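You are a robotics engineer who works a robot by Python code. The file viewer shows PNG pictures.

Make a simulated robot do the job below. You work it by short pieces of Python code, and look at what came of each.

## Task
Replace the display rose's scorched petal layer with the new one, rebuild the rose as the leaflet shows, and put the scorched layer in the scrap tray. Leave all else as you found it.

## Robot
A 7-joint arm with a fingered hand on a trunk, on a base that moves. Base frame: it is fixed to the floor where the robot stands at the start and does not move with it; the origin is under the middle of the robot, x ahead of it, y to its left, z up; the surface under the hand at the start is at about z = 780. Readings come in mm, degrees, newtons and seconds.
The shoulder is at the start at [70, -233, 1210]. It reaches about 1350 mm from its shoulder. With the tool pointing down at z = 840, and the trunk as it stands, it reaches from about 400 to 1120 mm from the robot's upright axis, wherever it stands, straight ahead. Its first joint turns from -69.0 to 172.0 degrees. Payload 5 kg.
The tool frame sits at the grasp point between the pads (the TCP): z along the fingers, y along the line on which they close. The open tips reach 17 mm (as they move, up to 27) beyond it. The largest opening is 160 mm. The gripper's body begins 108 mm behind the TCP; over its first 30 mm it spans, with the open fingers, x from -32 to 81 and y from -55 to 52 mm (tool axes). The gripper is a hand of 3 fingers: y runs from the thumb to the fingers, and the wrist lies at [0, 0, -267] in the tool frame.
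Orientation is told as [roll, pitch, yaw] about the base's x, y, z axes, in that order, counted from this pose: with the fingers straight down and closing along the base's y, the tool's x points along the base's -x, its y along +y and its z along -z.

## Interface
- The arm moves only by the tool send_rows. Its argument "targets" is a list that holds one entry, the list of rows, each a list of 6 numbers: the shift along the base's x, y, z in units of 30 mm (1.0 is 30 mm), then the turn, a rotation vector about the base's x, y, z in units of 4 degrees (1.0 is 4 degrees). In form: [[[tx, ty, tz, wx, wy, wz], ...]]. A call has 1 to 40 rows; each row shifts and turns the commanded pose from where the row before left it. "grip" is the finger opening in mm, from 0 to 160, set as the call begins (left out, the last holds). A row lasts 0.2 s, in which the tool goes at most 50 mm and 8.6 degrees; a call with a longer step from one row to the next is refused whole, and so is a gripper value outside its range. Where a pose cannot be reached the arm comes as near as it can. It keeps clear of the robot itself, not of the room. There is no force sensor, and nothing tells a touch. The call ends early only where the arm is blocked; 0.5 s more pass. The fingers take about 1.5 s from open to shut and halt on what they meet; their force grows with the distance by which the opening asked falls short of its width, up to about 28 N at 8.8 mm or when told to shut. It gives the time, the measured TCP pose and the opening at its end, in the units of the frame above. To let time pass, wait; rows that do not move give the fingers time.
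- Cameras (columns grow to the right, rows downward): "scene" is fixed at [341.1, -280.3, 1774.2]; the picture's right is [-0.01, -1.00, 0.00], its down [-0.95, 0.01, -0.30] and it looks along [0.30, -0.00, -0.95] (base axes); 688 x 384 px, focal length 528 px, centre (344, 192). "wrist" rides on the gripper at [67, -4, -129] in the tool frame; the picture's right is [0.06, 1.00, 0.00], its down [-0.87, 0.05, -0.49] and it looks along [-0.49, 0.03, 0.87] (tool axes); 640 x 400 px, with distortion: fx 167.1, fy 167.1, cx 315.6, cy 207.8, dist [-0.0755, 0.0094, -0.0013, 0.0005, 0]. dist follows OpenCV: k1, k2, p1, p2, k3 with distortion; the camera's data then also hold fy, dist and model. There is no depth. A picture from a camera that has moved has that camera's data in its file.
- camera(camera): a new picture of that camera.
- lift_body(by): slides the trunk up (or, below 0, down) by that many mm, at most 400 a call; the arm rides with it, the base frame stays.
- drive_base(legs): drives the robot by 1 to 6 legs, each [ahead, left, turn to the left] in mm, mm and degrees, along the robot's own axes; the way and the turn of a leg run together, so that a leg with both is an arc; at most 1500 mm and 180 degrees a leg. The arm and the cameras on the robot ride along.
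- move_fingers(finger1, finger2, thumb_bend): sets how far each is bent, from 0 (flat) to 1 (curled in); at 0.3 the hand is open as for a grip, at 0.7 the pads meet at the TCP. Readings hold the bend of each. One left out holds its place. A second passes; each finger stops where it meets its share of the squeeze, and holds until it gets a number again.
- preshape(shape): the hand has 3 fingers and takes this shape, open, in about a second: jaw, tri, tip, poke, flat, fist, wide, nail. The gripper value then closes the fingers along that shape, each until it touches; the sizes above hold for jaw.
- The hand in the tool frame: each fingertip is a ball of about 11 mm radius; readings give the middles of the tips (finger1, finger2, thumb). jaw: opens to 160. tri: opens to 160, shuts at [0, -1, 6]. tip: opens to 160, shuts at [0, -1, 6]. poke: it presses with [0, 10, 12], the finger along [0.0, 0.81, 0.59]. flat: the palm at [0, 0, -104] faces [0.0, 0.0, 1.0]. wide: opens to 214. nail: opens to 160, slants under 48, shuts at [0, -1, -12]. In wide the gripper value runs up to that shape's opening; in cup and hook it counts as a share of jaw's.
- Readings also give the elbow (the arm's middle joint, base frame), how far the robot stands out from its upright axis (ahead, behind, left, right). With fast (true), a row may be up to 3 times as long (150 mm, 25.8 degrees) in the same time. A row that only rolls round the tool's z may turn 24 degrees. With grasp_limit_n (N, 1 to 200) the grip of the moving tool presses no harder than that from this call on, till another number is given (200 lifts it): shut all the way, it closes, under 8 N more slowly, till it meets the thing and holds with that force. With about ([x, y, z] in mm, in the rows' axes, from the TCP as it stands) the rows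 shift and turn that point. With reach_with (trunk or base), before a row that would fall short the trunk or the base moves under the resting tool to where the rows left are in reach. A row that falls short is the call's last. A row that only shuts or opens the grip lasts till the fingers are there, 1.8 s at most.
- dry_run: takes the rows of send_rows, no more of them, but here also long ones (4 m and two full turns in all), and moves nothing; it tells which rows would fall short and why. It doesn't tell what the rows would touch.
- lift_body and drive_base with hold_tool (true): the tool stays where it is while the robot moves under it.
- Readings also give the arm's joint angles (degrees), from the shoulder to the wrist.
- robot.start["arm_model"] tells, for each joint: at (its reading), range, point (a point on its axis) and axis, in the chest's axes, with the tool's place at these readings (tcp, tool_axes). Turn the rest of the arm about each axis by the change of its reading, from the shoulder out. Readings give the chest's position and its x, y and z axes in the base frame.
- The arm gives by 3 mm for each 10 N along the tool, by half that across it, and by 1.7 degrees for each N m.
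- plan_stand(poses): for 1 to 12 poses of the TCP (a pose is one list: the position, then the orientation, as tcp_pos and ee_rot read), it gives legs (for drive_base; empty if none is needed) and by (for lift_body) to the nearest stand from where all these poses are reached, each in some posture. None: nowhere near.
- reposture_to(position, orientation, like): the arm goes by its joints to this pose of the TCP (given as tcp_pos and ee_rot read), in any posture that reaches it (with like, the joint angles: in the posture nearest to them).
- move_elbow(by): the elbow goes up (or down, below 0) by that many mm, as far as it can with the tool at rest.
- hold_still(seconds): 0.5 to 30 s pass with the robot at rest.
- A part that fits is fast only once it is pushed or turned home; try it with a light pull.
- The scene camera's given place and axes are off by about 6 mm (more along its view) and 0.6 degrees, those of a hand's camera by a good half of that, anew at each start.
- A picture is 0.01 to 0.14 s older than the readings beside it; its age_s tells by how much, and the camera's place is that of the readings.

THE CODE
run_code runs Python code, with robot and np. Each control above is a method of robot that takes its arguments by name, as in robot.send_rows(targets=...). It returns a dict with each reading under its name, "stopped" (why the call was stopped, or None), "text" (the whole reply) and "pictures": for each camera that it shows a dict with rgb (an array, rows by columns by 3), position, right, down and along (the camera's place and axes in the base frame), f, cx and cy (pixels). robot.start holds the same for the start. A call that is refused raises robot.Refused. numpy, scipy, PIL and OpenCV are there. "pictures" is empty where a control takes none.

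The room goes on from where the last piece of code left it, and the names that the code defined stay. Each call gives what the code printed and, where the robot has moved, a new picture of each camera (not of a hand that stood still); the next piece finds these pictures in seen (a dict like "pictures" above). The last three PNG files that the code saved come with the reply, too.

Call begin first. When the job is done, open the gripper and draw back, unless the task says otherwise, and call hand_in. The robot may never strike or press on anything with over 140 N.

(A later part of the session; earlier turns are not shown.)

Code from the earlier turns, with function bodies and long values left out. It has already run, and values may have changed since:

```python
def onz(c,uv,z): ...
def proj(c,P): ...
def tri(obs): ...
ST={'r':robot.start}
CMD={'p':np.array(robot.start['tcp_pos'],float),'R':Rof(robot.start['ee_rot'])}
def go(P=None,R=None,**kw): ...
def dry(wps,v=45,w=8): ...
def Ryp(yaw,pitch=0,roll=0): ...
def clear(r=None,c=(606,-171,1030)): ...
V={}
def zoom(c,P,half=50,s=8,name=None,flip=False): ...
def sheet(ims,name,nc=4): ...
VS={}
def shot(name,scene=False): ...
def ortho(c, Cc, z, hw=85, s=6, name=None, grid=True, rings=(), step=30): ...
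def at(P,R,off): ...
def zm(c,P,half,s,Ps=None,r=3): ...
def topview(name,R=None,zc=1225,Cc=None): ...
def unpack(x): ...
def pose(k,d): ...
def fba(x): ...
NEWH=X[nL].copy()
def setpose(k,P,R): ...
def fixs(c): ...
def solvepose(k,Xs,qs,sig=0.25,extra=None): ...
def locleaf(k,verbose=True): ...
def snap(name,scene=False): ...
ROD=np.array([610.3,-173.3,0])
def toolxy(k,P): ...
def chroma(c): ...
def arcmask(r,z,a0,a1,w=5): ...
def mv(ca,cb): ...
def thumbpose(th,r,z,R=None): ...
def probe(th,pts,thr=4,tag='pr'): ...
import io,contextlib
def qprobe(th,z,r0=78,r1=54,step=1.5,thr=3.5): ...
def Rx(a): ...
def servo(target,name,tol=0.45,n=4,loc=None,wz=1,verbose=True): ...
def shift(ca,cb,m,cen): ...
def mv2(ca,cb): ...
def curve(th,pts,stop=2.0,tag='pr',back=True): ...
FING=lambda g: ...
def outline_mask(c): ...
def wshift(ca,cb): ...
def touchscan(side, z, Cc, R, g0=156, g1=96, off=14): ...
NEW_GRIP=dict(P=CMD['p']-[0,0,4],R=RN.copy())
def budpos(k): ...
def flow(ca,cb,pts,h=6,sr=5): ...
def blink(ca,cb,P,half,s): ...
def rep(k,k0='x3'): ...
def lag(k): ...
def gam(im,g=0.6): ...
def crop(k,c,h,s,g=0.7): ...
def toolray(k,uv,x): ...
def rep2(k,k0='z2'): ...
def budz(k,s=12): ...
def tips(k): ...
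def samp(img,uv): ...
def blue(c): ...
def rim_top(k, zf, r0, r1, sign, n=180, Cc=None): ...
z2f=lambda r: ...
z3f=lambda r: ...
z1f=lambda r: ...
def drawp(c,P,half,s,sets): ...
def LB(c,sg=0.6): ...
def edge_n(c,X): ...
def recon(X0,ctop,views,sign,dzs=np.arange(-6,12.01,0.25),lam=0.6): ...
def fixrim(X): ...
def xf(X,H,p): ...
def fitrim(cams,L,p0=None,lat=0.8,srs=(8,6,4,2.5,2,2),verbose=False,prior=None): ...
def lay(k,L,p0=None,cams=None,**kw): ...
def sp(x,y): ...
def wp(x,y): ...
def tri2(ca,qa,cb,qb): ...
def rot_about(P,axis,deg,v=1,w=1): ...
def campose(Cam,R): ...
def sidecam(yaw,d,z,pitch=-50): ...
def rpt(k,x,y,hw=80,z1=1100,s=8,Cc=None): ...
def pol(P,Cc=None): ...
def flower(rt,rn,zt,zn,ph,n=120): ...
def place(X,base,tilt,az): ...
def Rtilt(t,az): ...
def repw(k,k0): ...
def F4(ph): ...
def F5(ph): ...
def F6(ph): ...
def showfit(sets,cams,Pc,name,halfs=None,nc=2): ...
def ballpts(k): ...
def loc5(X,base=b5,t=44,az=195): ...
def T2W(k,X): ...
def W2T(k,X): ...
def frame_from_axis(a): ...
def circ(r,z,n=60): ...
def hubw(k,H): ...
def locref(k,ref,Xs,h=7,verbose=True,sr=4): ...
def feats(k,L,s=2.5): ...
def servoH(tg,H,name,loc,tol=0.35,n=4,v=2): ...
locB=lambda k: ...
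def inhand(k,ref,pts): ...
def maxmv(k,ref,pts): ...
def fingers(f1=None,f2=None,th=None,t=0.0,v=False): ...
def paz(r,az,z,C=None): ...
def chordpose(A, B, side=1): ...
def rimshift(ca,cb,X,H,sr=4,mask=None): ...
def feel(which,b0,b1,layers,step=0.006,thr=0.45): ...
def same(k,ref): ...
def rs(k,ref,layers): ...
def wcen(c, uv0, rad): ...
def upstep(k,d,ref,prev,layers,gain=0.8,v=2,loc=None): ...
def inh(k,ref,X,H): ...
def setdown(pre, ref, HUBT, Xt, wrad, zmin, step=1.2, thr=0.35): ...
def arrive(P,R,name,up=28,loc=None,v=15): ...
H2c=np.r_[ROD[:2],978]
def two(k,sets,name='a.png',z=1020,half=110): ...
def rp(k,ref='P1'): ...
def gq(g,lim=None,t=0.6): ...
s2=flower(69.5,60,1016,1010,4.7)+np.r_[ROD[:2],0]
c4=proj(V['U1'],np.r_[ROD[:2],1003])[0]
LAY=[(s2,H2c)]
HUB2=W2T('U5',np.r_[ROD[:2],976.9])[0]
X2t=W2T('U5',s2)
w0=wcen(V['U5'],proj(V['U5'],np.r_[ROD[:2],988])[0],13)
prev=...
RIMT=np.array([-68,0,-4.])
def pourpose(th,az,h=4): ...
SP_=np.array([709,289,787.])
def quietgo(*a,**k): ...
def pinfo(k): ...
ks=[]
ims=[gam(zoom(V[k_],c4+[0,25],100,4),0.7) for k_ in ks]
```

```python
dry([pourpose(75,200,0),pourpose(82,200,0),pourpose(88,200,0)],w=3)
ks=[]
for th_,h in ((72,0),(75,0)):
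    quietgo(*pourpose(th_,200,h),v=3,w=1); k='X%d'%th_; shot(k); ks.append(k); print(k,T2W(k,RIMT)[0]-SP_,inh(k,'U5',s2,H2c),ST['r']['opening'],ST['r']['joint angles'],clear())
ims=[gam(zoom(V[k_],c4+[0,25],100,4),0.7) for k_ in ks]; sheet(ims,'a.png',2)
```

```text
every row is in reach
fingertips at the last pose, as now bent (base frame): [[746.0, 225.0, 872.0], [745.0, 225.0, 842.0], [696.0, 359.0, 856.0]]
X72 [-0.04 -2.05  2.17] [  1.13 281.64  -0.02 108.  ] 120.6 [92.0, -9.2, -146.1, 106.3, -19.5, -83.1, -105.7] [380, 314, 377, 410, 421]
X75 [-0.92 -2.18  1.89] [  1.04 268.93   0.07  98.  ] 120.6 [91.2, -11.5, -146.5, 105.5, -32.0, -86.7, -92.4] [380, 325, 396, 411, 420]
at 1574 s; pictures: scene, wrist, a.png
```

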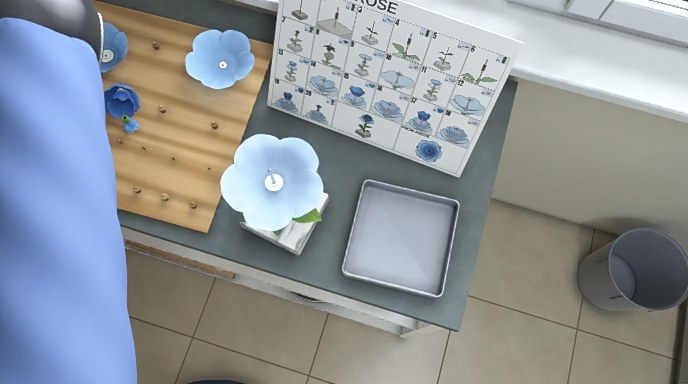

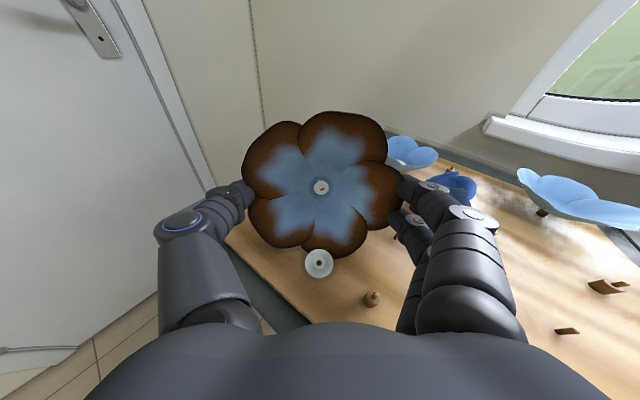

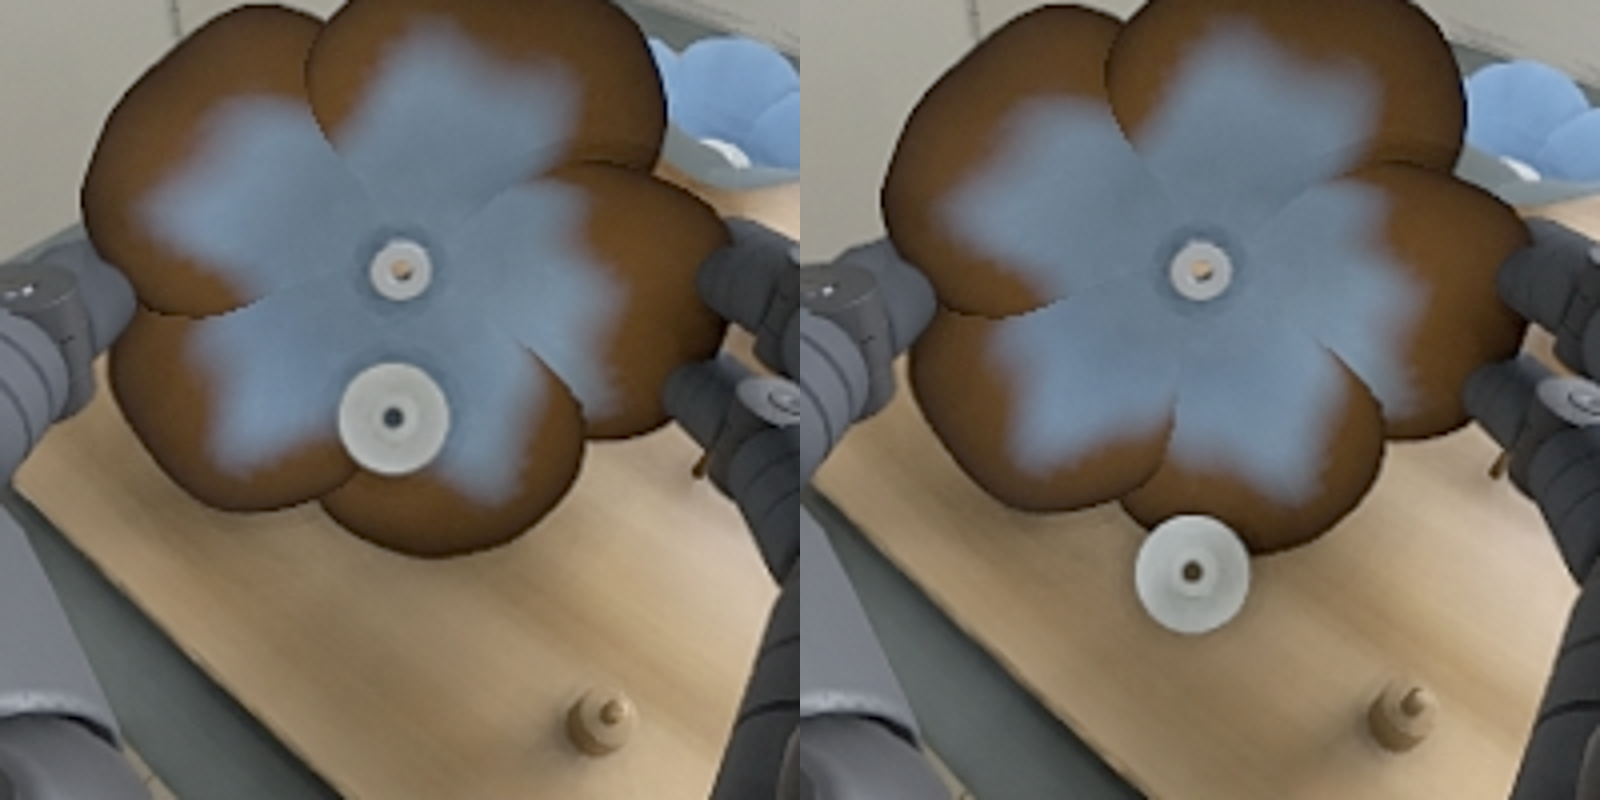

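```python
u20=np.array([np.cos(np.radians(20)),np.sin(np.radians(20)),0])
quietgo(CMD['p']+u20*14+[0,0,1],None,v=2); shot('X80')
quietgo(CMD['p']+[0,0,15],None,v=4); shot('X81'); print(clear())
quietgo(*pourpose(55,200,50),v=8,w=3); print(ST['r']['joint angles'],clear())
quietgo(*pourpose(25,200,110),v=10,w=3); quietgo([740,290,980],Ryp(200),v=12,w=3); shot('X82',True); print(ST['r']['joint angles'],clear(),ST['r']['opening'],inh('X82','U5',s2,H2c))
ims=[gam(zoom(V[k_],c4+[0,25],100,4),0.7) for k_ in ('X80','X81')]; sheet(ims,'a.png',2)
```

```text
[394, 350, 409, 409, 420]
[100.7, -6.7, -136.6, 108.7, -40.3, -58.6, -91.7] [444, 381, 407, 407, 417]
[104.2, -1.4, -116.9, 87.5, -63.5, 15.3, -111.3] [481, 481, 531, 510, 481] 120.6 [  1.27 268.81   0.28  90.  ]
at 1586 s; pictures: scene, wrist, a.png
```

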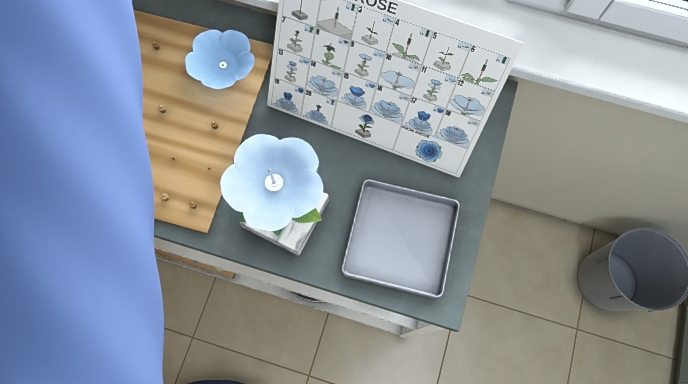

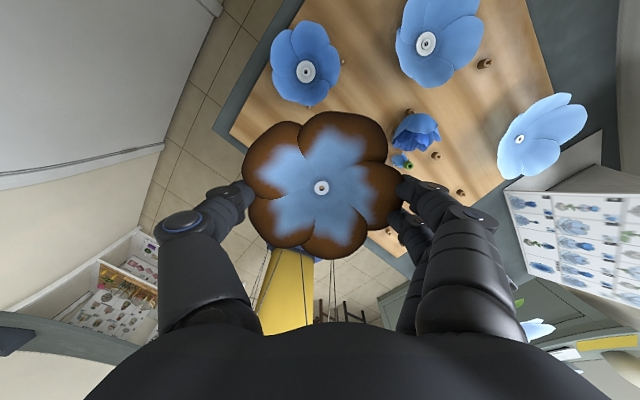

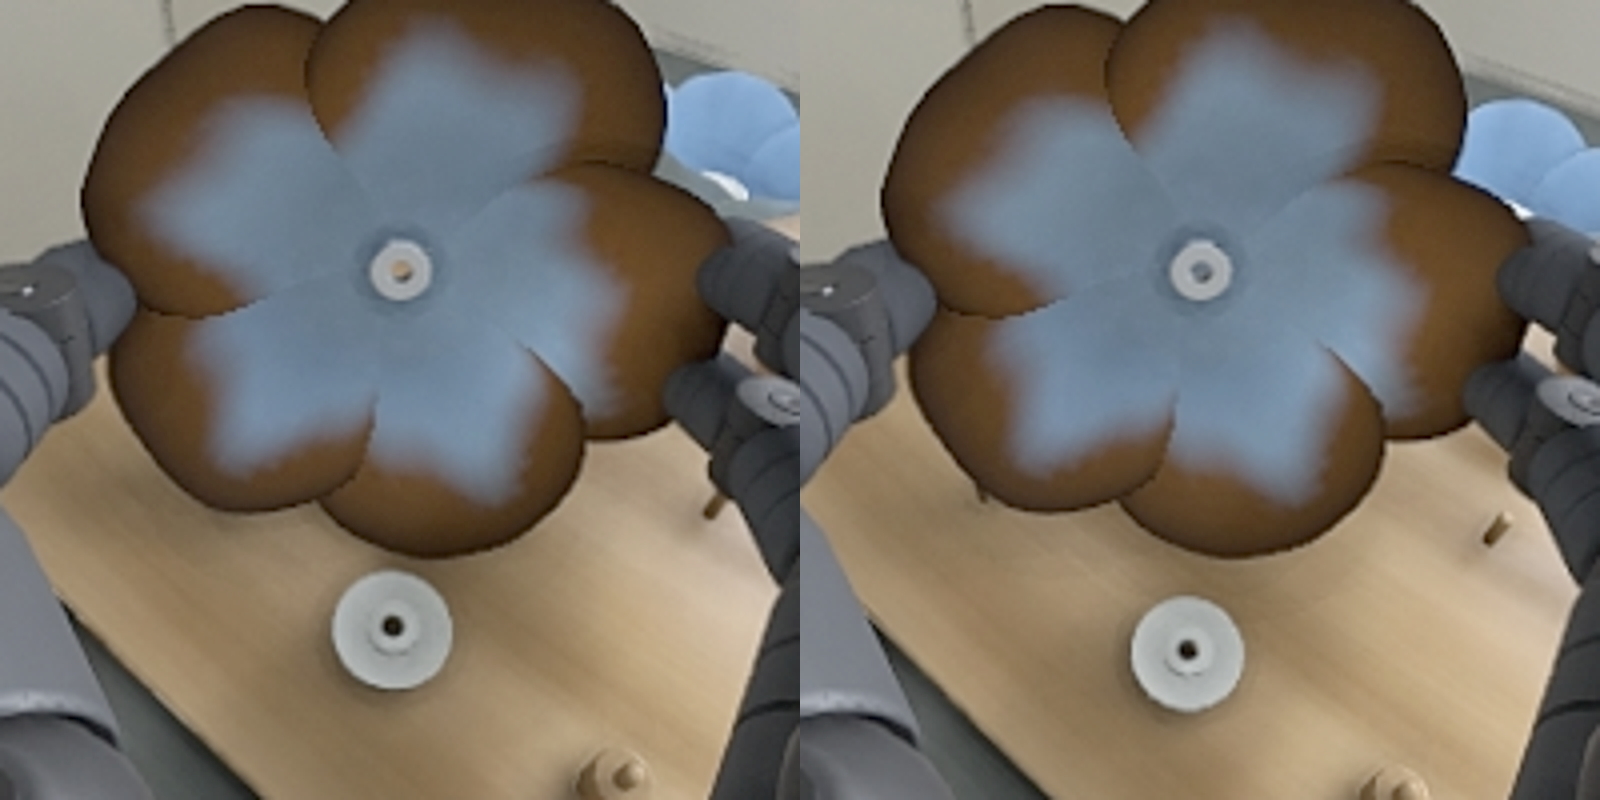

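```python
sc_=VS['X82']; TC=np.array([onz(sc_,np.array(q),815) for q in [(364,179),(461.5,198),(443.5,298),(341.5,276.5)]]); print(TC,TC.mean(0),np.linalg.norm(TC[0]-TC[1]),np.linalg.norm(TC[1]-TC[2]),np.degrees(np.arctan2(*(TC[1]-TC[3])[[1,0]])))
TRAY=TC.mean(0); Rt_=Ryp(213)@Rx(0.7)
quietgo([720,150,1110],None,v=16); quietgo([640,-150,1130],Rt_,v=18,w=3); print(clear())
quietgo([TRAY[0],TRAY[1],1110],None,v=16); print(clear(),ST['r']['joint angles'])
dry([([TRAY[0],TRAY[1],818],Rt_)])
quietgo([TRAY[0],TRAY[1],950],None,v=14); shot('Y0',True); print(clear(),ST['r']['joint angles'])
im=zm(V['Y0'],np.array([320,190]),130,5,TC); gam(im,0.8).save('a.png')
```

```text
[[ 669.32 -325.87  815.  ]
 [ 629.8  -511.73  815.  ]
 [ 441.58 -465.05  815.  ]
 [ 481.75 -281.01  815.  ]] [ 555.61 -395.91  815.  ] 190.01712254046646 193.92322508897502 -57.31094097791624
[617, 462, 373, 318, 111]
[656, 498, 421, 376, 245] [135.9, 72.3, -134.5, 124.5, -83.0, 10.6, -165.8]
every row is in reach
fingertips at the last pose, as now bent (base frame): [[608.0, -451.0, 813.0], [583.0, -467.0, 813.0], [518.0, -340.0, 816.0]]
[638, 369, 300, 268, 230] [114.5, 72.5, -131.5, 121.2, -71.2, -2.7, -167.9]
at 1601 s; pictures: scene, wrist, a.png
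```

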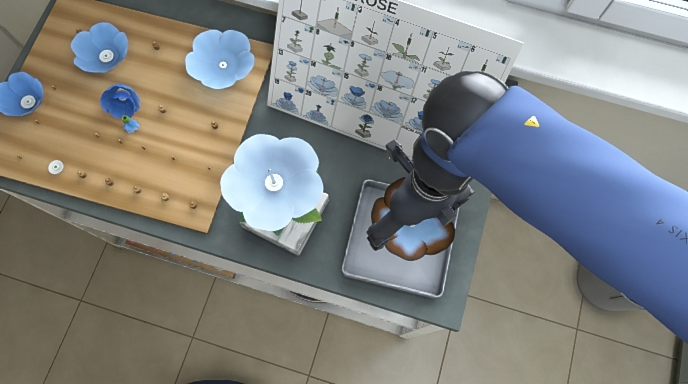

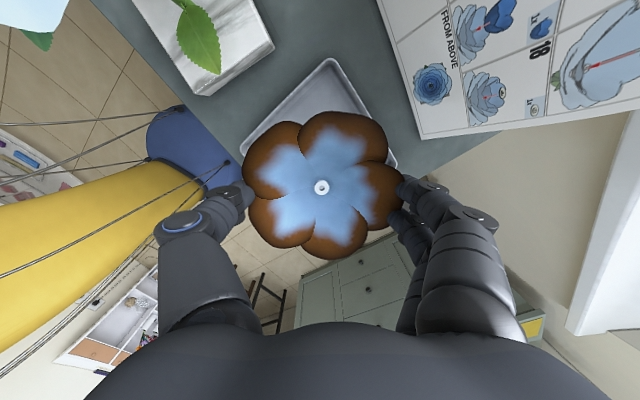

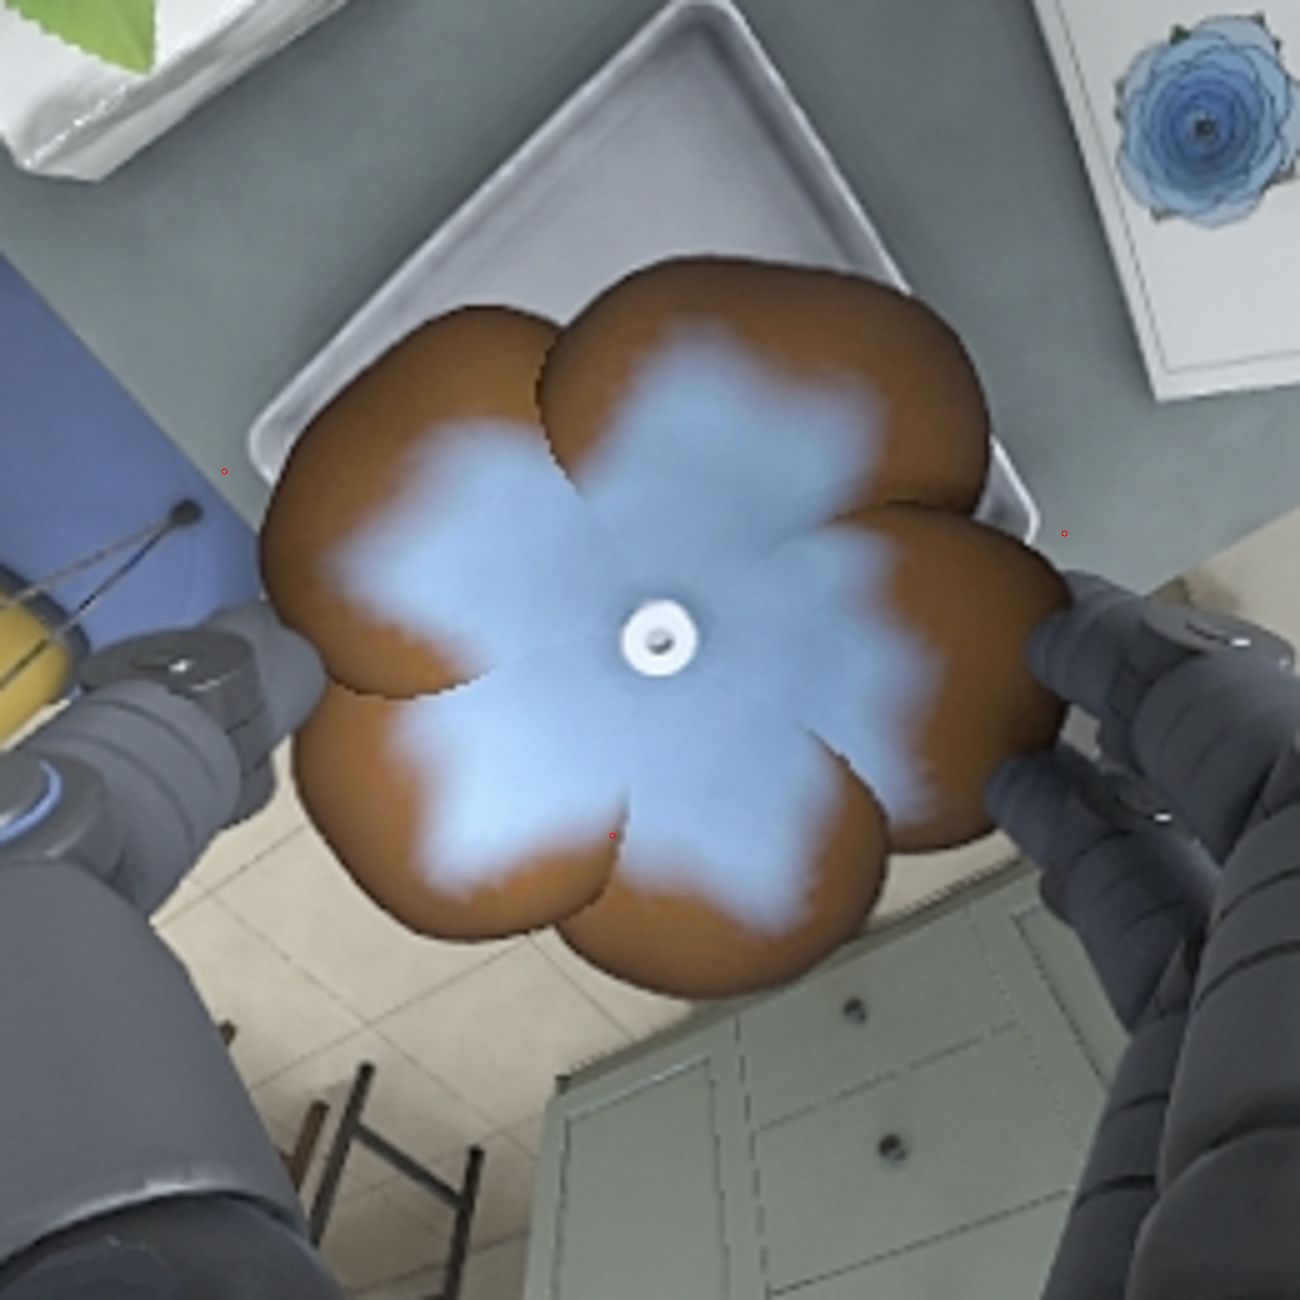

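```python
Rt_=Ryp(209)@Rx(0.9); ST_=np.array([559,-397,783.])
quietgo(at(ST_+[0,0,45],Rt_,HUB2),Rt_,v=12); shot('Y1',True); print(hubw('Y1',HUB2),clear())
quietgo(CMD['p']+(ST_+[0,0,8]-hubw('Y1',HUB2)),None,v=6); shot('Y2',True); print(hubw('Y2',HUB2),clear(),ST['r']['joint angles'])
def setdown2(pre,ref,HUBT,Xt,wrad,zmin,step=1.0,thr=0.07,up=12):
    X=T2W(ref,Xt); H=T2W(ref,HUBT)[0]; wr=wcen(V[ref],proj(V[ref],H+[0,0,up])[0],wrad)[0]
    for i in range(20):
        quietgo(CMD['p']+[0,0,-step],None,v=1)
        k='%s_%d'%(pre,i); shot(k); o=inh(k,ref,X,H); dw=wcen(V[k],wr,wrad)[0]-wr; h=hubw(k,HUBT)
        print(k,h,'tilt %.2f az %.0f rot %.1f n %d'%tuple(o),dw)
        if np.abs(dw).max()>thr or o[0]>0.25 or h[2]<zmin: break
    return k
kk=setdown2('Y3','Y2',HUB2,X2t,7,780.5,step=1.3,thr=0.12,up=7)
gam(zoom(VS[ 'Y2'],ST_,90,5),0.8).save('a.png')
```

```text
[ 559.75 -399.1   829.12] [623, 313, 256, 239, 234]
[ 559.29 -398.63  793.31] [616, 293, 244, 235, 234] [94.3, 70.2, -124.7, 114.0, -61.3, -10.2, -168.7]
Y3_0 [ 558.58 -397.74  791.74] tilt 0.01 az 359 rot -0.0 n 119 [-0.01  0.01]
Y3_1 [ 558.32 -399.07  789.84] tilt 0.01 az 92 rot -0.0 n 119 [0.   0.01]
Y3_2 [ 558.85 -397.97  788.81] tilt 0.01 az 66 rot 0.0 n 119 [0.01 0.01]
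Y3_3 [ 559.1  -398.31  787.38] tilt 0.01 az 40 rot 0.0 n 119 [0.   0.02]
Y3_4 [ 558.02 -399.08  785.83] tilt 0.01 az 107 rot 0.0 n 119 [0.01 0.02]
Y3_5 [ 558.01 -397.9   784.7 ] tilt 0.01 az 100 rot 0.0 n 117 [-0.    0.01]
Y3_6 [ 558.65 -398.4   784.07] tilt 0.01 az 50 rot 0.0 n 117 [-0.01  0.02]
Y3_7 [ 558.7  -397.68  781.83] tilt 0.04 az 340 rot 0.0 n 116 [0.   0.01]
Y3_8 [ 558.56 -397.89  781.48] tilt 0.03 az 294 rot 0.0 n 115 [-0.02  0.06]
Y3_9 [ 558.48 -398.58  779.85] tilt 0.94 az 302 rot -0.0 n 106 [1.18 1.04]
at 1619 s; pictures: scene, wrist, a.png
```

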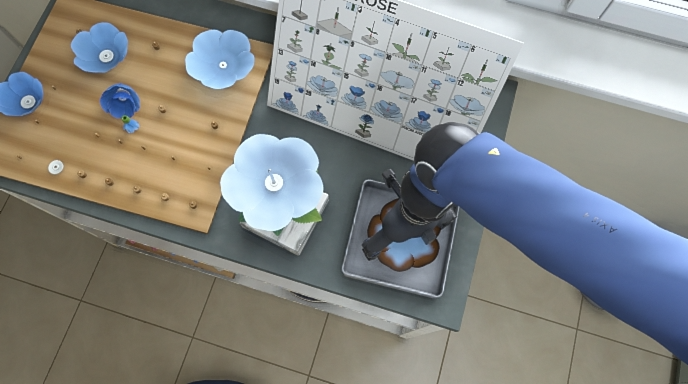

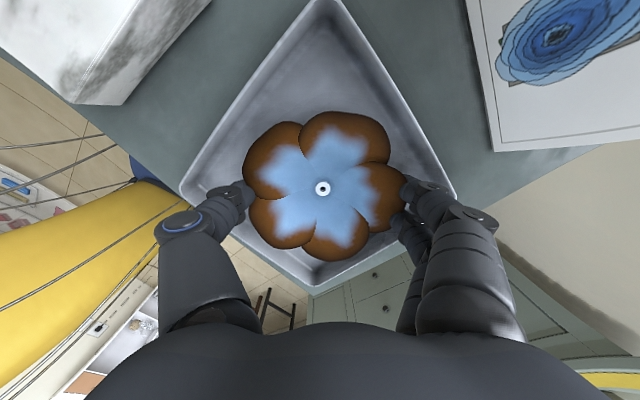

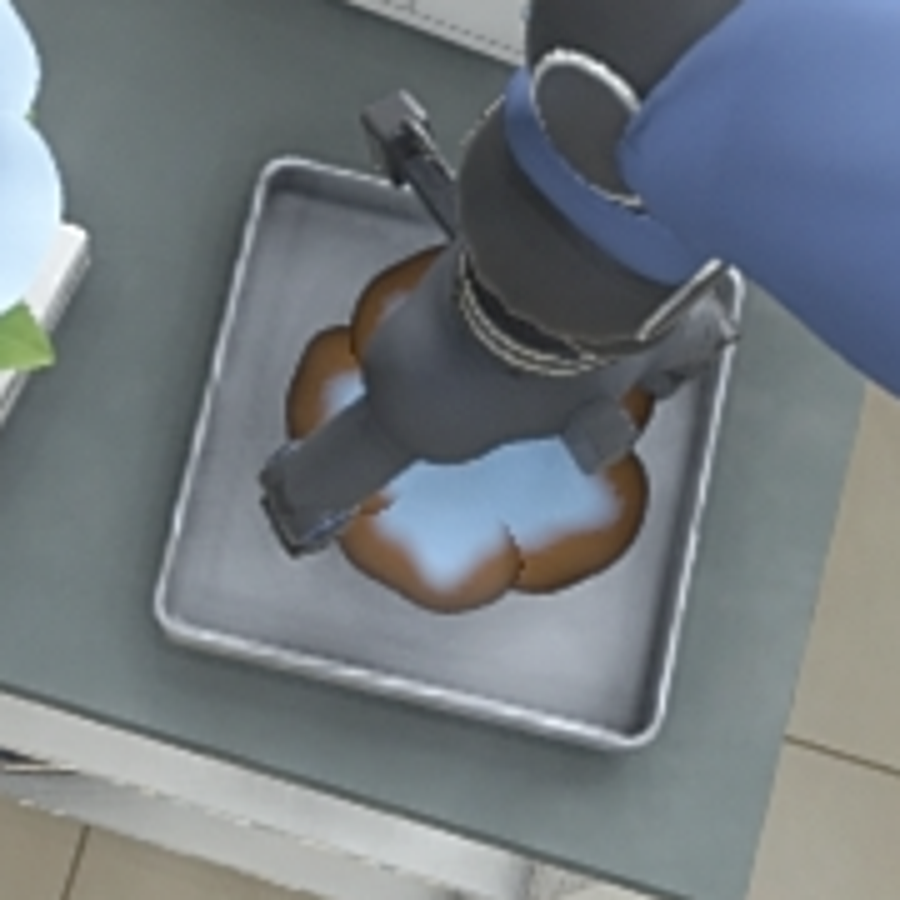

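```python
gq(127); gq(140,200)
quietgo(CMD['p']+[0,0,60],None,v=8); shot('Y4',True)
quietgo([560,-390,1110],Ryp(200),v=20,w=2); print(clear())
quietgo([560,-260,1120],None,v=20)
with contextlib.redirect_stdout(io.StringIO()): topview('Z0',Ryp(200),1200)
locleaf('Z0')
gam(ortho(V['Z0'],ROD,992,hw=100,s=5,rings=(15,70,80)),0.9).save('a.png')
gam(zoom(V['Y4'],ST_+[0,0,30],110,4),0.7).save('b.png')
```

```text
[657, 497, 419, 374, 241]
Z0 n 33 tcp [ 553.72 -204.43 1072.  ] rot [  -0.13   -0.57 -159.92] sd [0.32 0.32 0.34] rms 0.08
at 1631 s; pictures: scene, wrist, a.png, b.png
```

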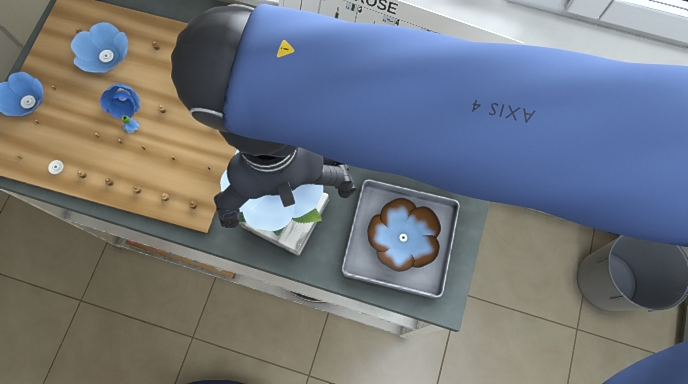

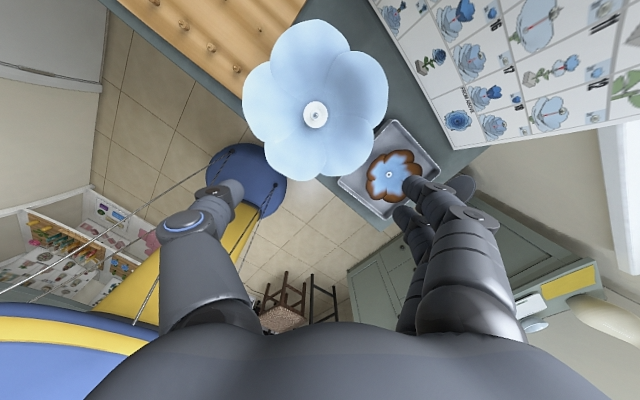

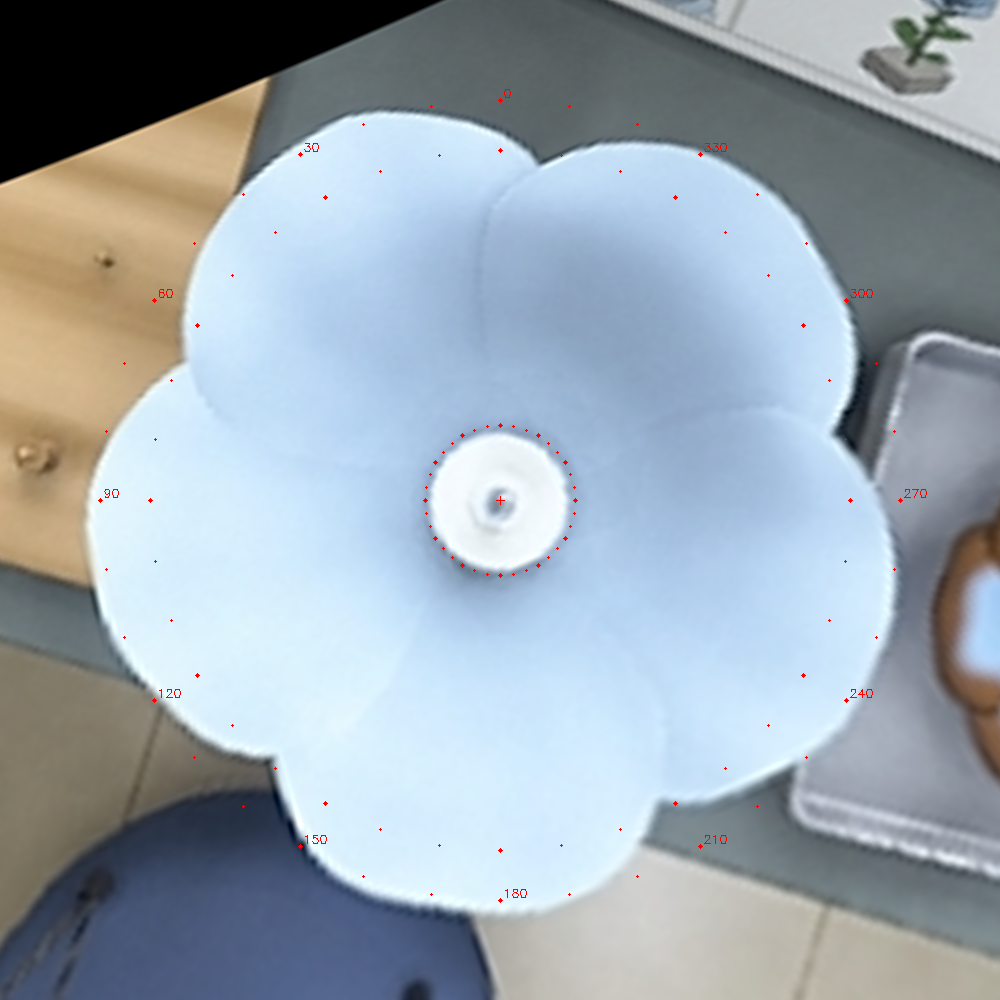

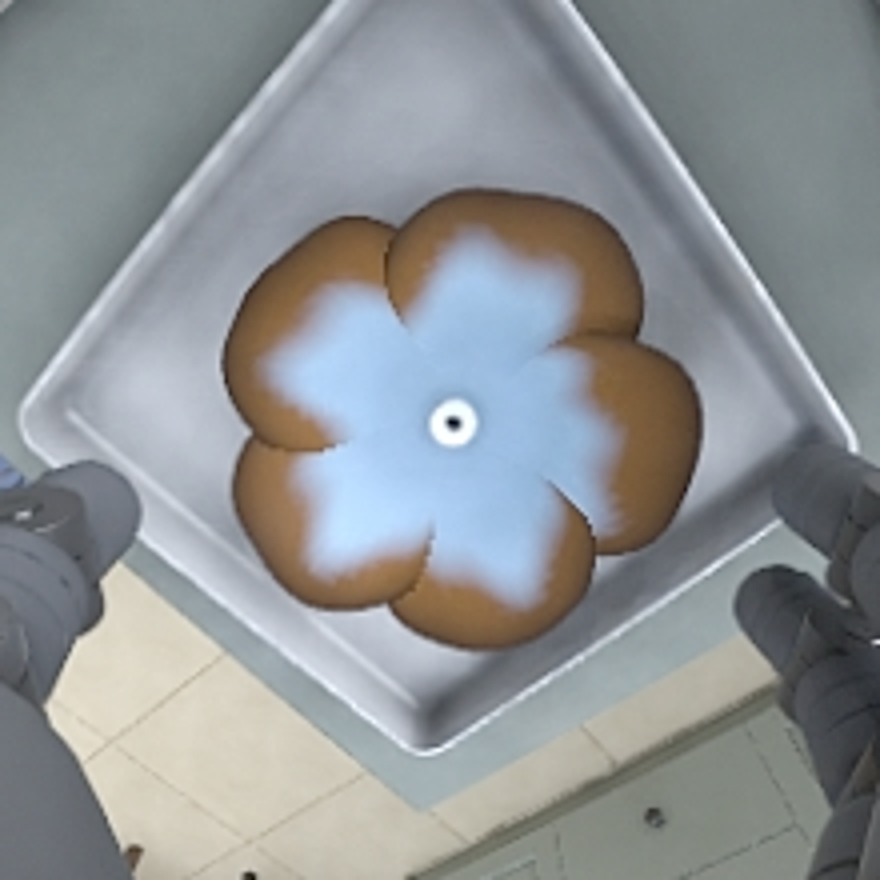

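```python
print(NEW_GRIP)
gq(150,200)
quietgo([580,-170,1130],None,v=20); quietgo([760,0,1130],Ryp(110),v=22,w=8); quietgo([880,10,1080],Ryp(20),v=22,w=8); print(clear())
quietgo([915,-20,960],None,v=18); quietgo([925,-37,880],None,v=12); shot('A0',True); print(clear(),ST['r']['joint angles'])
c=V['A0']; q=wcen(c,proj(c,NEWH)[0],6); print(q,onz(c,q[0],NEWH[2]))
gam(ortho(c,NEWH,835,hw=90,s=5,rings=(60,70)),0.9).save('a.png')
```

```text
{'P': array([922.11, -35.39, 826.  ]), 'R': array([[-0.94, -0.34,  0.  ],
       [-0.34,  0.94,  0.  ],
       [ 0.  ,  0.  , -1.  ]])}
[520, 484, 459, 422, 332]
[411, 344, 366, 351, 345] [94.6, 18.2, -122.5, 70.2, -61.4, 14.1, 34.3]
(array([322.92, 171.28]), array([12.11, 12.34])) [925.09 -36.79 807.76]
at 1644 s; pictures: scene, wrist, a.png
```

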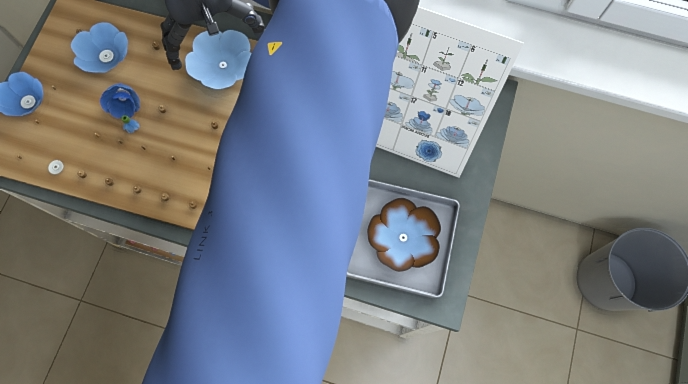

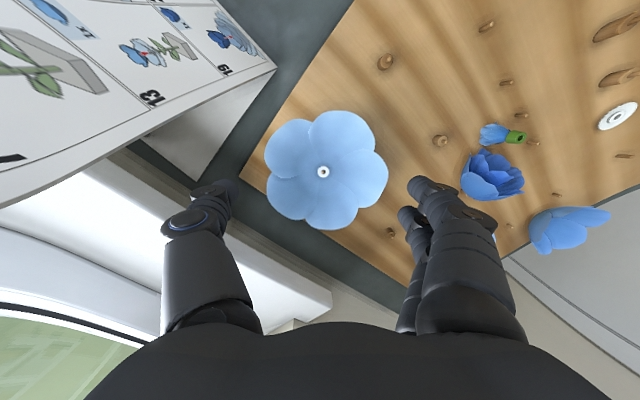

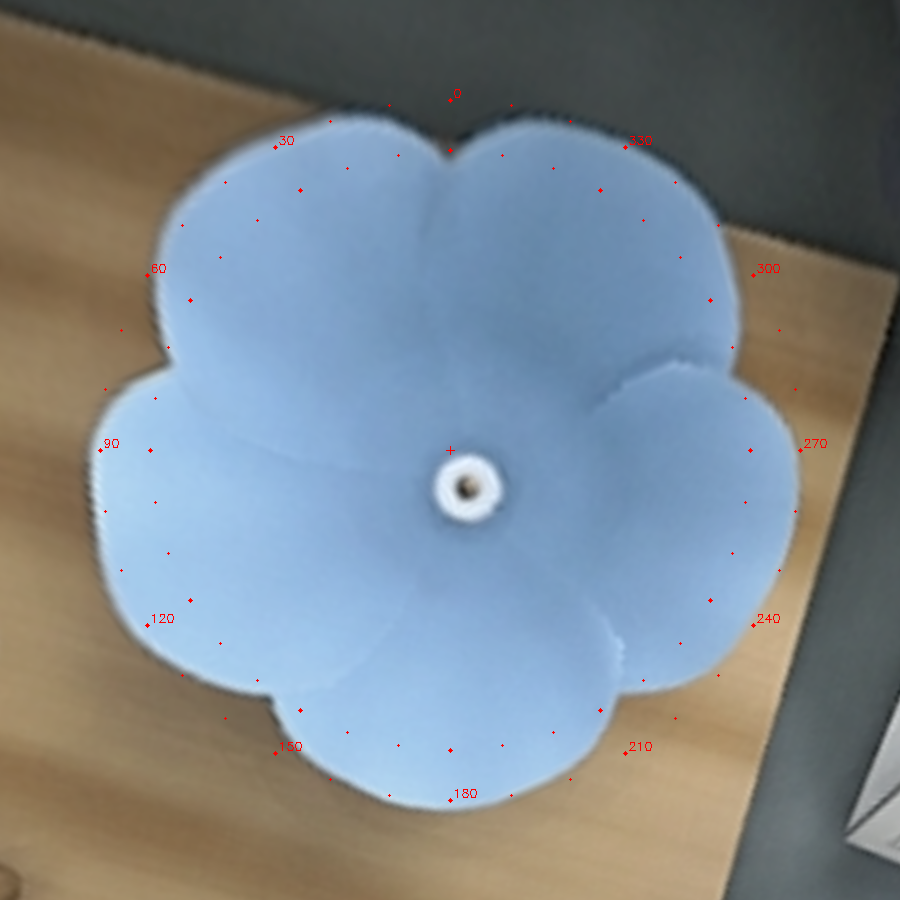

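```python
NC=np.array([925.1,-37.0]); RN_=Ryp(17.2)@Rx(-0.3); PN_=np.r_[NC,831.5]
sN=flower(70,60,839.4,833.4,35.2)+np.r_[NC,0]; HNc=np.r_[NC,802]
def locN(k,verbose=False):
    c=V[k]; q=wcen(c,proj(c,np.r_[NC,807.76])[0],7)[0]; solvepose(k,np.array([np.r_[NC,807.76]]),np.array([q]),sig=0.1)
def tipsC(k,C):
    out=[]
    for q in ballpts(k):
        d=q[:2]-C[:2]; out.append((round(float(np.hypot(*d)),1),round(float(np.degrees(np.arctan2(d[1],d[0]))%360)),round(float(q[2]),1)))
    return out
gq(146,2.5)
arrive(PN_,RN_,'A1',up=30,loc=locN,v=8); print(tipsC('A1',NC)); LAY=[(sN,HNc)]
c4=proj(V['A1'],np.r_[NC,828])[0]
for g_ in (136,130,126,122.5,119,115.5):
    r=gq(g_); snap('A2'); same('A2','A1'); o=rimshift(V['A1'],V['A2'],sN,HNc)
    print(g_,r['opening'],tipsC('A2',NC),rs('A2','A1',LAY))
    if o[0]>0.8 or r['opening']>g_+2: break
sheet([drawp(V[k],c4,110,4,[(sN,(255,0,0))]) for k in ('A1','A2')],'a.png',2)
```

```text
A1 tcp [925.29 -37.02 831.32] err [-0.19  0.02  0.18] it 1 rot [ 0.56 -0.33 17.05]
[(85.7, 117, 825.4), (85.3, 97, 826.5), (85.5, 287, 824.8)]
136 136.6 [(78.8, 118, 825.4), (80.5, 96, 824.6), (79.3, 288, 825.1)] [tilt 0.1 az 289 rot 0.0 n 117]
130 131.4 [(76.2, 118, 825.4), (76.5, 96, 825.2), (76.6, 287, 825.5)] [tilt 0.1 az 279 rot 0.0 n 110]
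126 127.0 [(75.7, 119, 825.0), (75.5, 95, 826.3), (75.1, 287, 826.0)] [tilt 0.0 az 290 rot 0.0 n 107]
122.5 121.9 [(73.4, 119, 824.9), (73.0, 95, 826.3), (72.0, 288, 825.3)] [tilt 0.2 az 323 rot 0.1 n 106]
119 119.8 [(73.4, 119, 824.9), (71.5, 95, 825.7), (72.0, 288, 825.3)] [tilt 0.9 az 302 rot 0.0 n 105]
at 1660 s; pictures: scene, wrist, a.png
```

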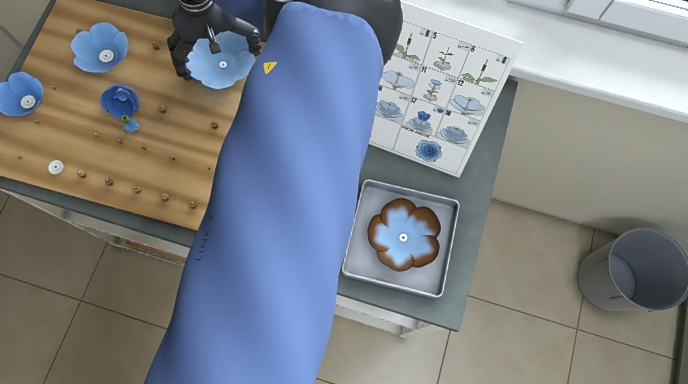

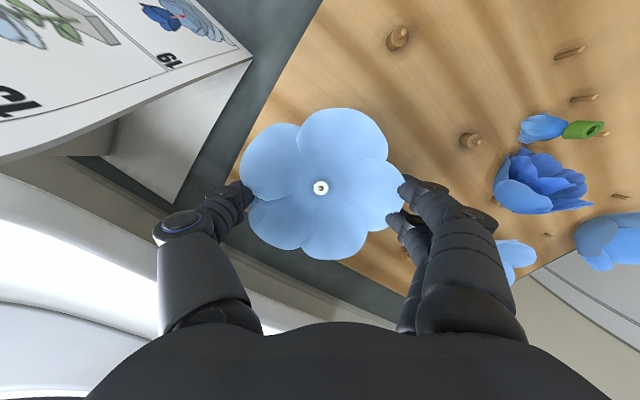

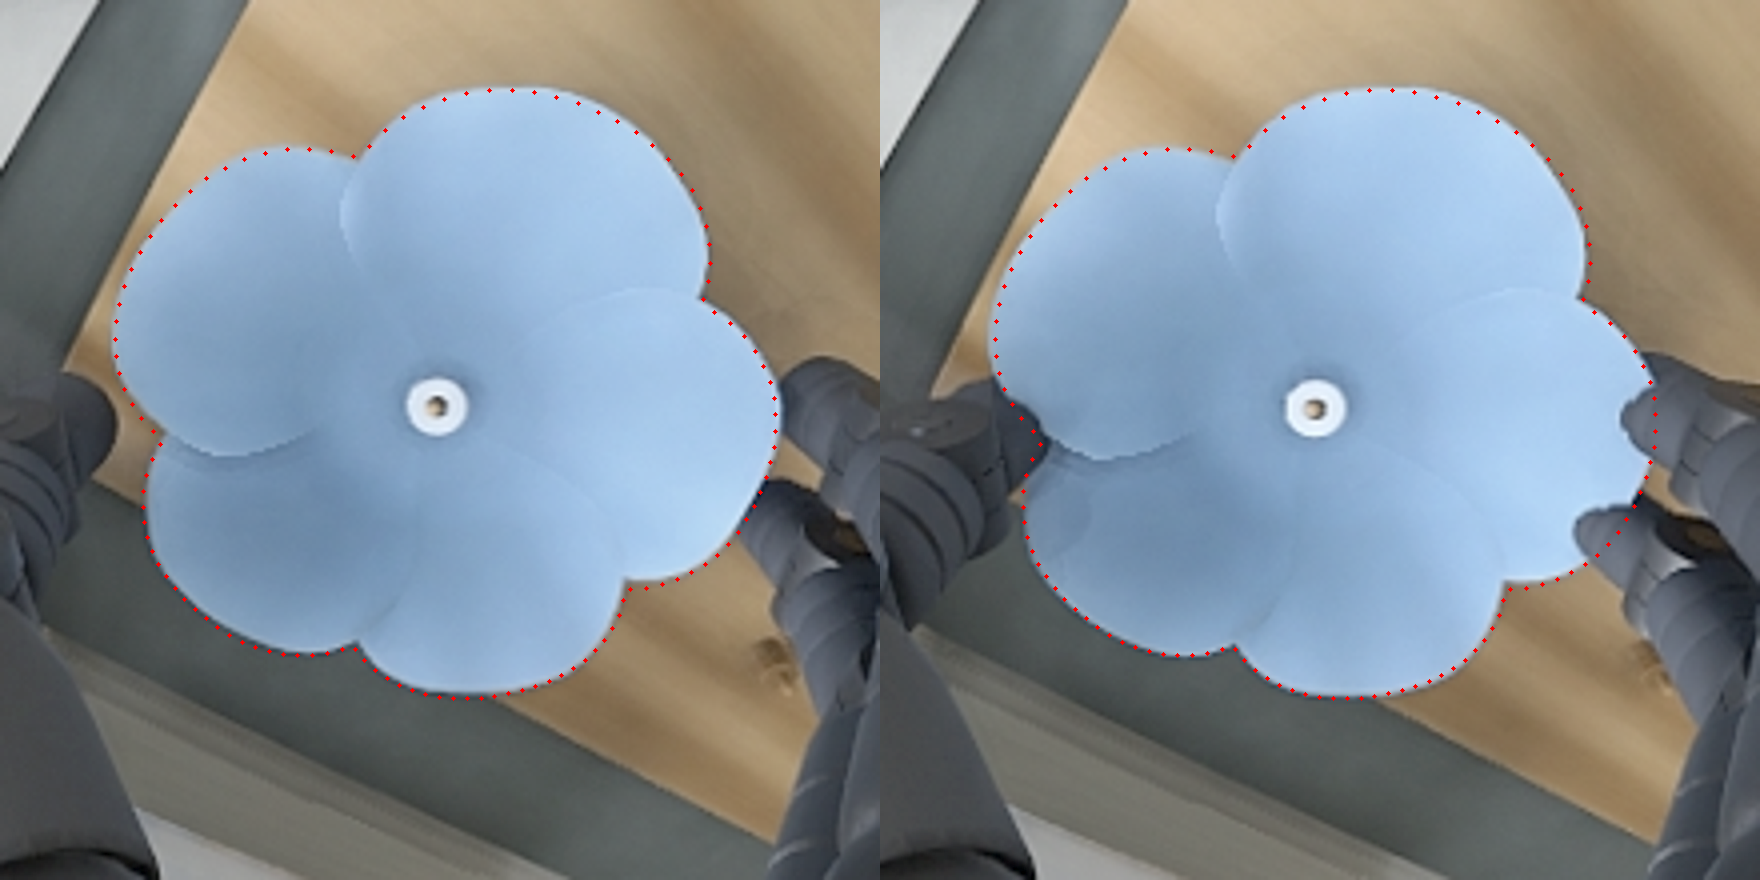

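```python
r=gq(108,3,1.0); shot('A3'); same('A3','A1'); print(r['opening'],tipsC('A3',NC),rs('A3','A1',LAY))
w0=wcen(V['A3'],proj(V['A3'],np.r_[NC,807.76])[0],7); wA=wcen(V['A1'],w0[0],7); print(w0,wA)
XNt=W2T('A3',sN)
quietgo(CMD['p']+[0,0,5],None,v=1.5); shot('A4'); print(inh('A4','A3',sN,HNc),wcen(V['A4'],w0[0],7)[0]-w0[0],ST['r']['opening'])
quietgo(CMD['p']+[0,0,12],None,v=2); shot('A5'); print(inh('A5','A3',sN,HNc),wcen(V['A5'],w0[0],7)[0]-w0[0],ST['r']['opening'])
sheet([gam(zoom(V[k],c4,110,4),0.75) for k in ('A3','A5')],'a.png',2)
```

```text
120.1 [(72.9, 119, 825.9), (71.5, 95, 825.7), (72.0, 288, 825.3)] [tilt 0.2 az 333 rot 0.0 n 105]
(array([320.57, 186.82]), array([14.56, 15.56])) (array([320.82, 187.09]), array([14.43, 15.62]))
[  0.05 324.58  -0.01 112.  ] [-0.02  0.27] 120.1
[  0.03  89.13  -0.01 106.  ] [ 0.07 -0.08] 120.1
at 1666 s; pictures: scene, wrist, a.png
```

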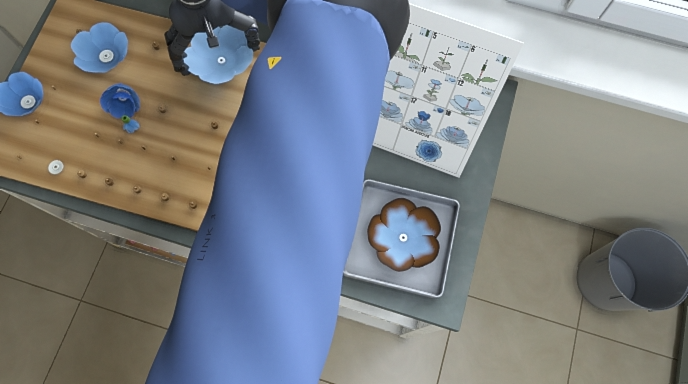

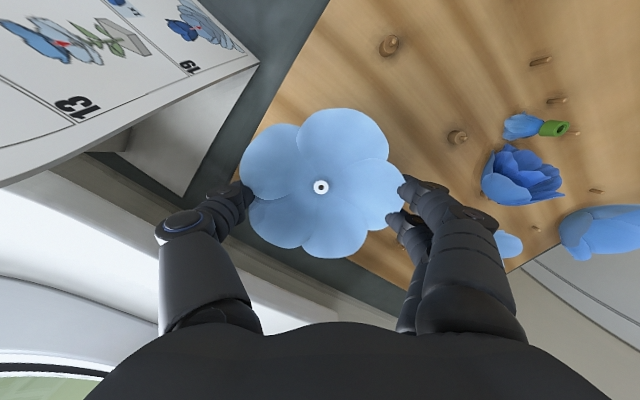

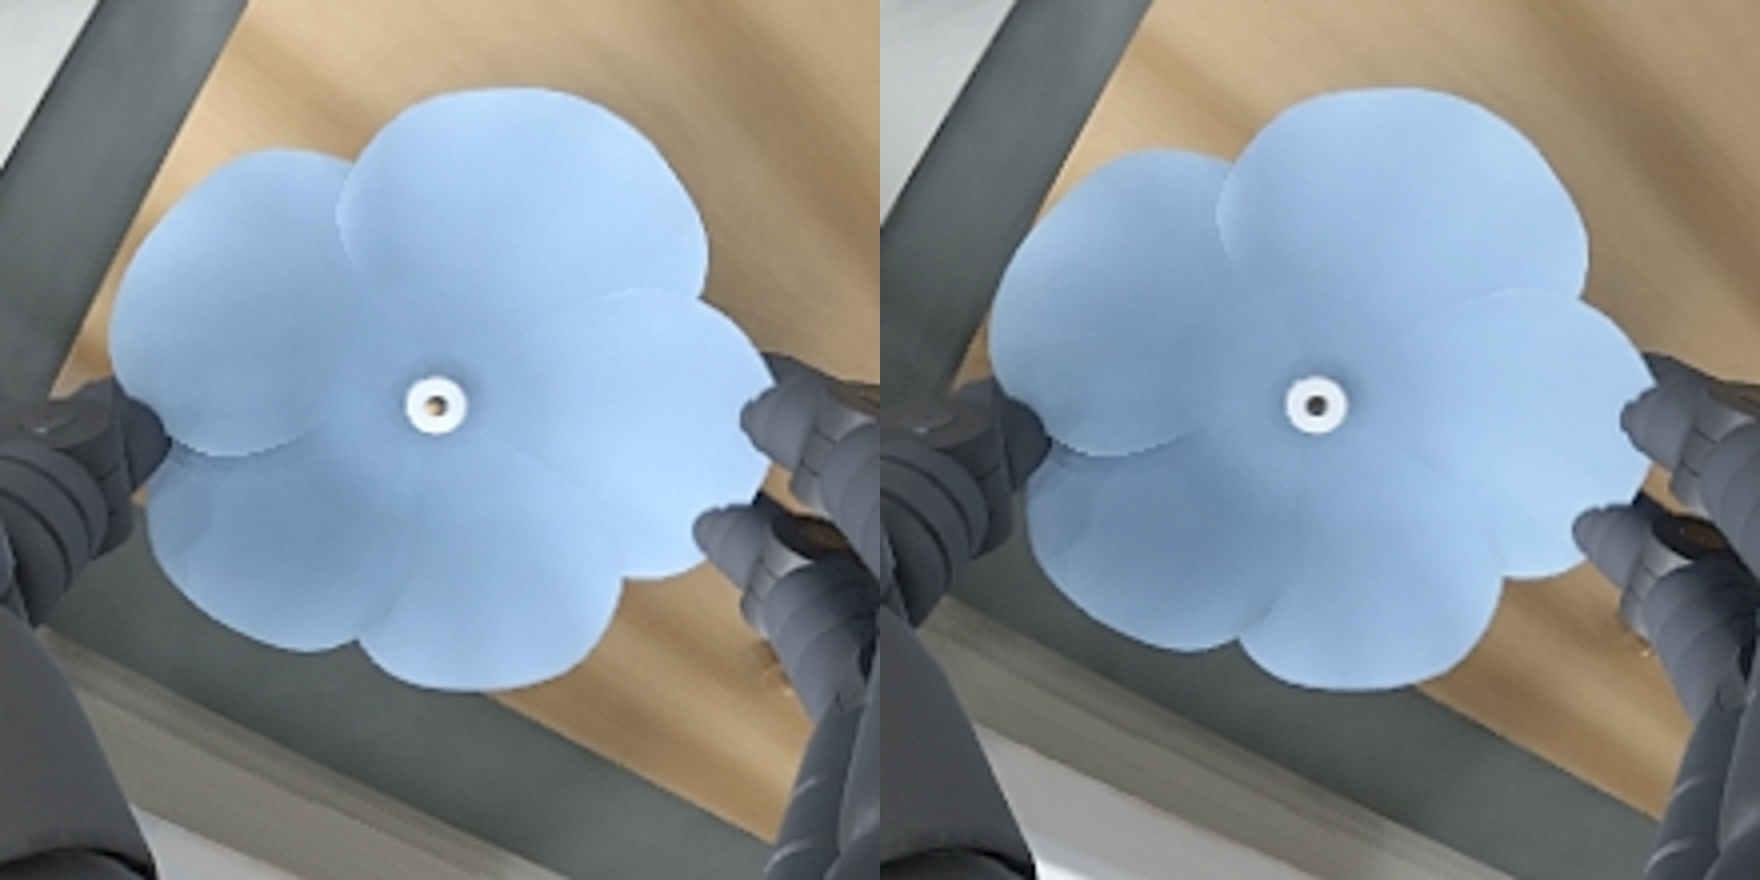

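```python
HUBN=W2T('A3',onz(V['A3'],w0[0],807.76)-[0,0,7.4])[0]; print(HUBN)
GN=Ryp(17.2).T@V['A3']['R']   # small lean of the tool at the grip
RNr=Ryp(191.3)@GN
quietgo(CMD['p']+[-10,10,60],None,v=10); quietgo([880,20,1050],None,v=16); quietgo([780,20,1120],Ryp(105)@GN,v=14,w=5); quietgo([680,-70,1125],RNr,v=14,w=5); print(clear())
quietgo(at(np.r_[ROD[:2],1052],RNr,HUBN),None,v=10); shot('B0',True); locleaf('B0'); print(ST['r']['opening'],ST['r']['elbow'])
def hubtri(k,H,up,rad,rads=None):
    X=T2W(k,H)[0]+[0,0,up]; qa=wcen(V[k],proj(V[k],X)[0],rad); qb=wcen(VS[k],proj(VS[k],X)[0],rads or rad*0.75)
    P,e=tri([(V[k],qa[0]),(VS[k],qb[0])]); print(k,'tri',P,e,'tool',W2T(k,P-[0,0,up])[0],'px',qa[0],qa[1],qb[1]); return P
hubtri('B0',HUBN,7.4,7)
c4=proj(V['B0'],hubw('B0',HUBN)+[0,0,25])[0]
two('B0',[(T2W('B0',XNt),(255,0,0))],z=1075)
```

```text
[ 0.63 -0.47 30.95]
[610, 476, 393, 341, 161]
B0 n 46 tcp [ 609.21 -177.17 1087.44] rot [   0.57   -0.86 -168.83] sd [0.28 0.28 0.29] rms 0.07
120.1 [420.0, -522.5, 1598.1]
B0 tri [ 610.18 -177.23 1064.17] [0.3, 0.3] tool [ 1.39 -0.06 30.65] px [321.3  186.28] [15.59 16.1 ] [10.34 10.99]
at 1682 s; pictures: scene, wrist, a.png
```

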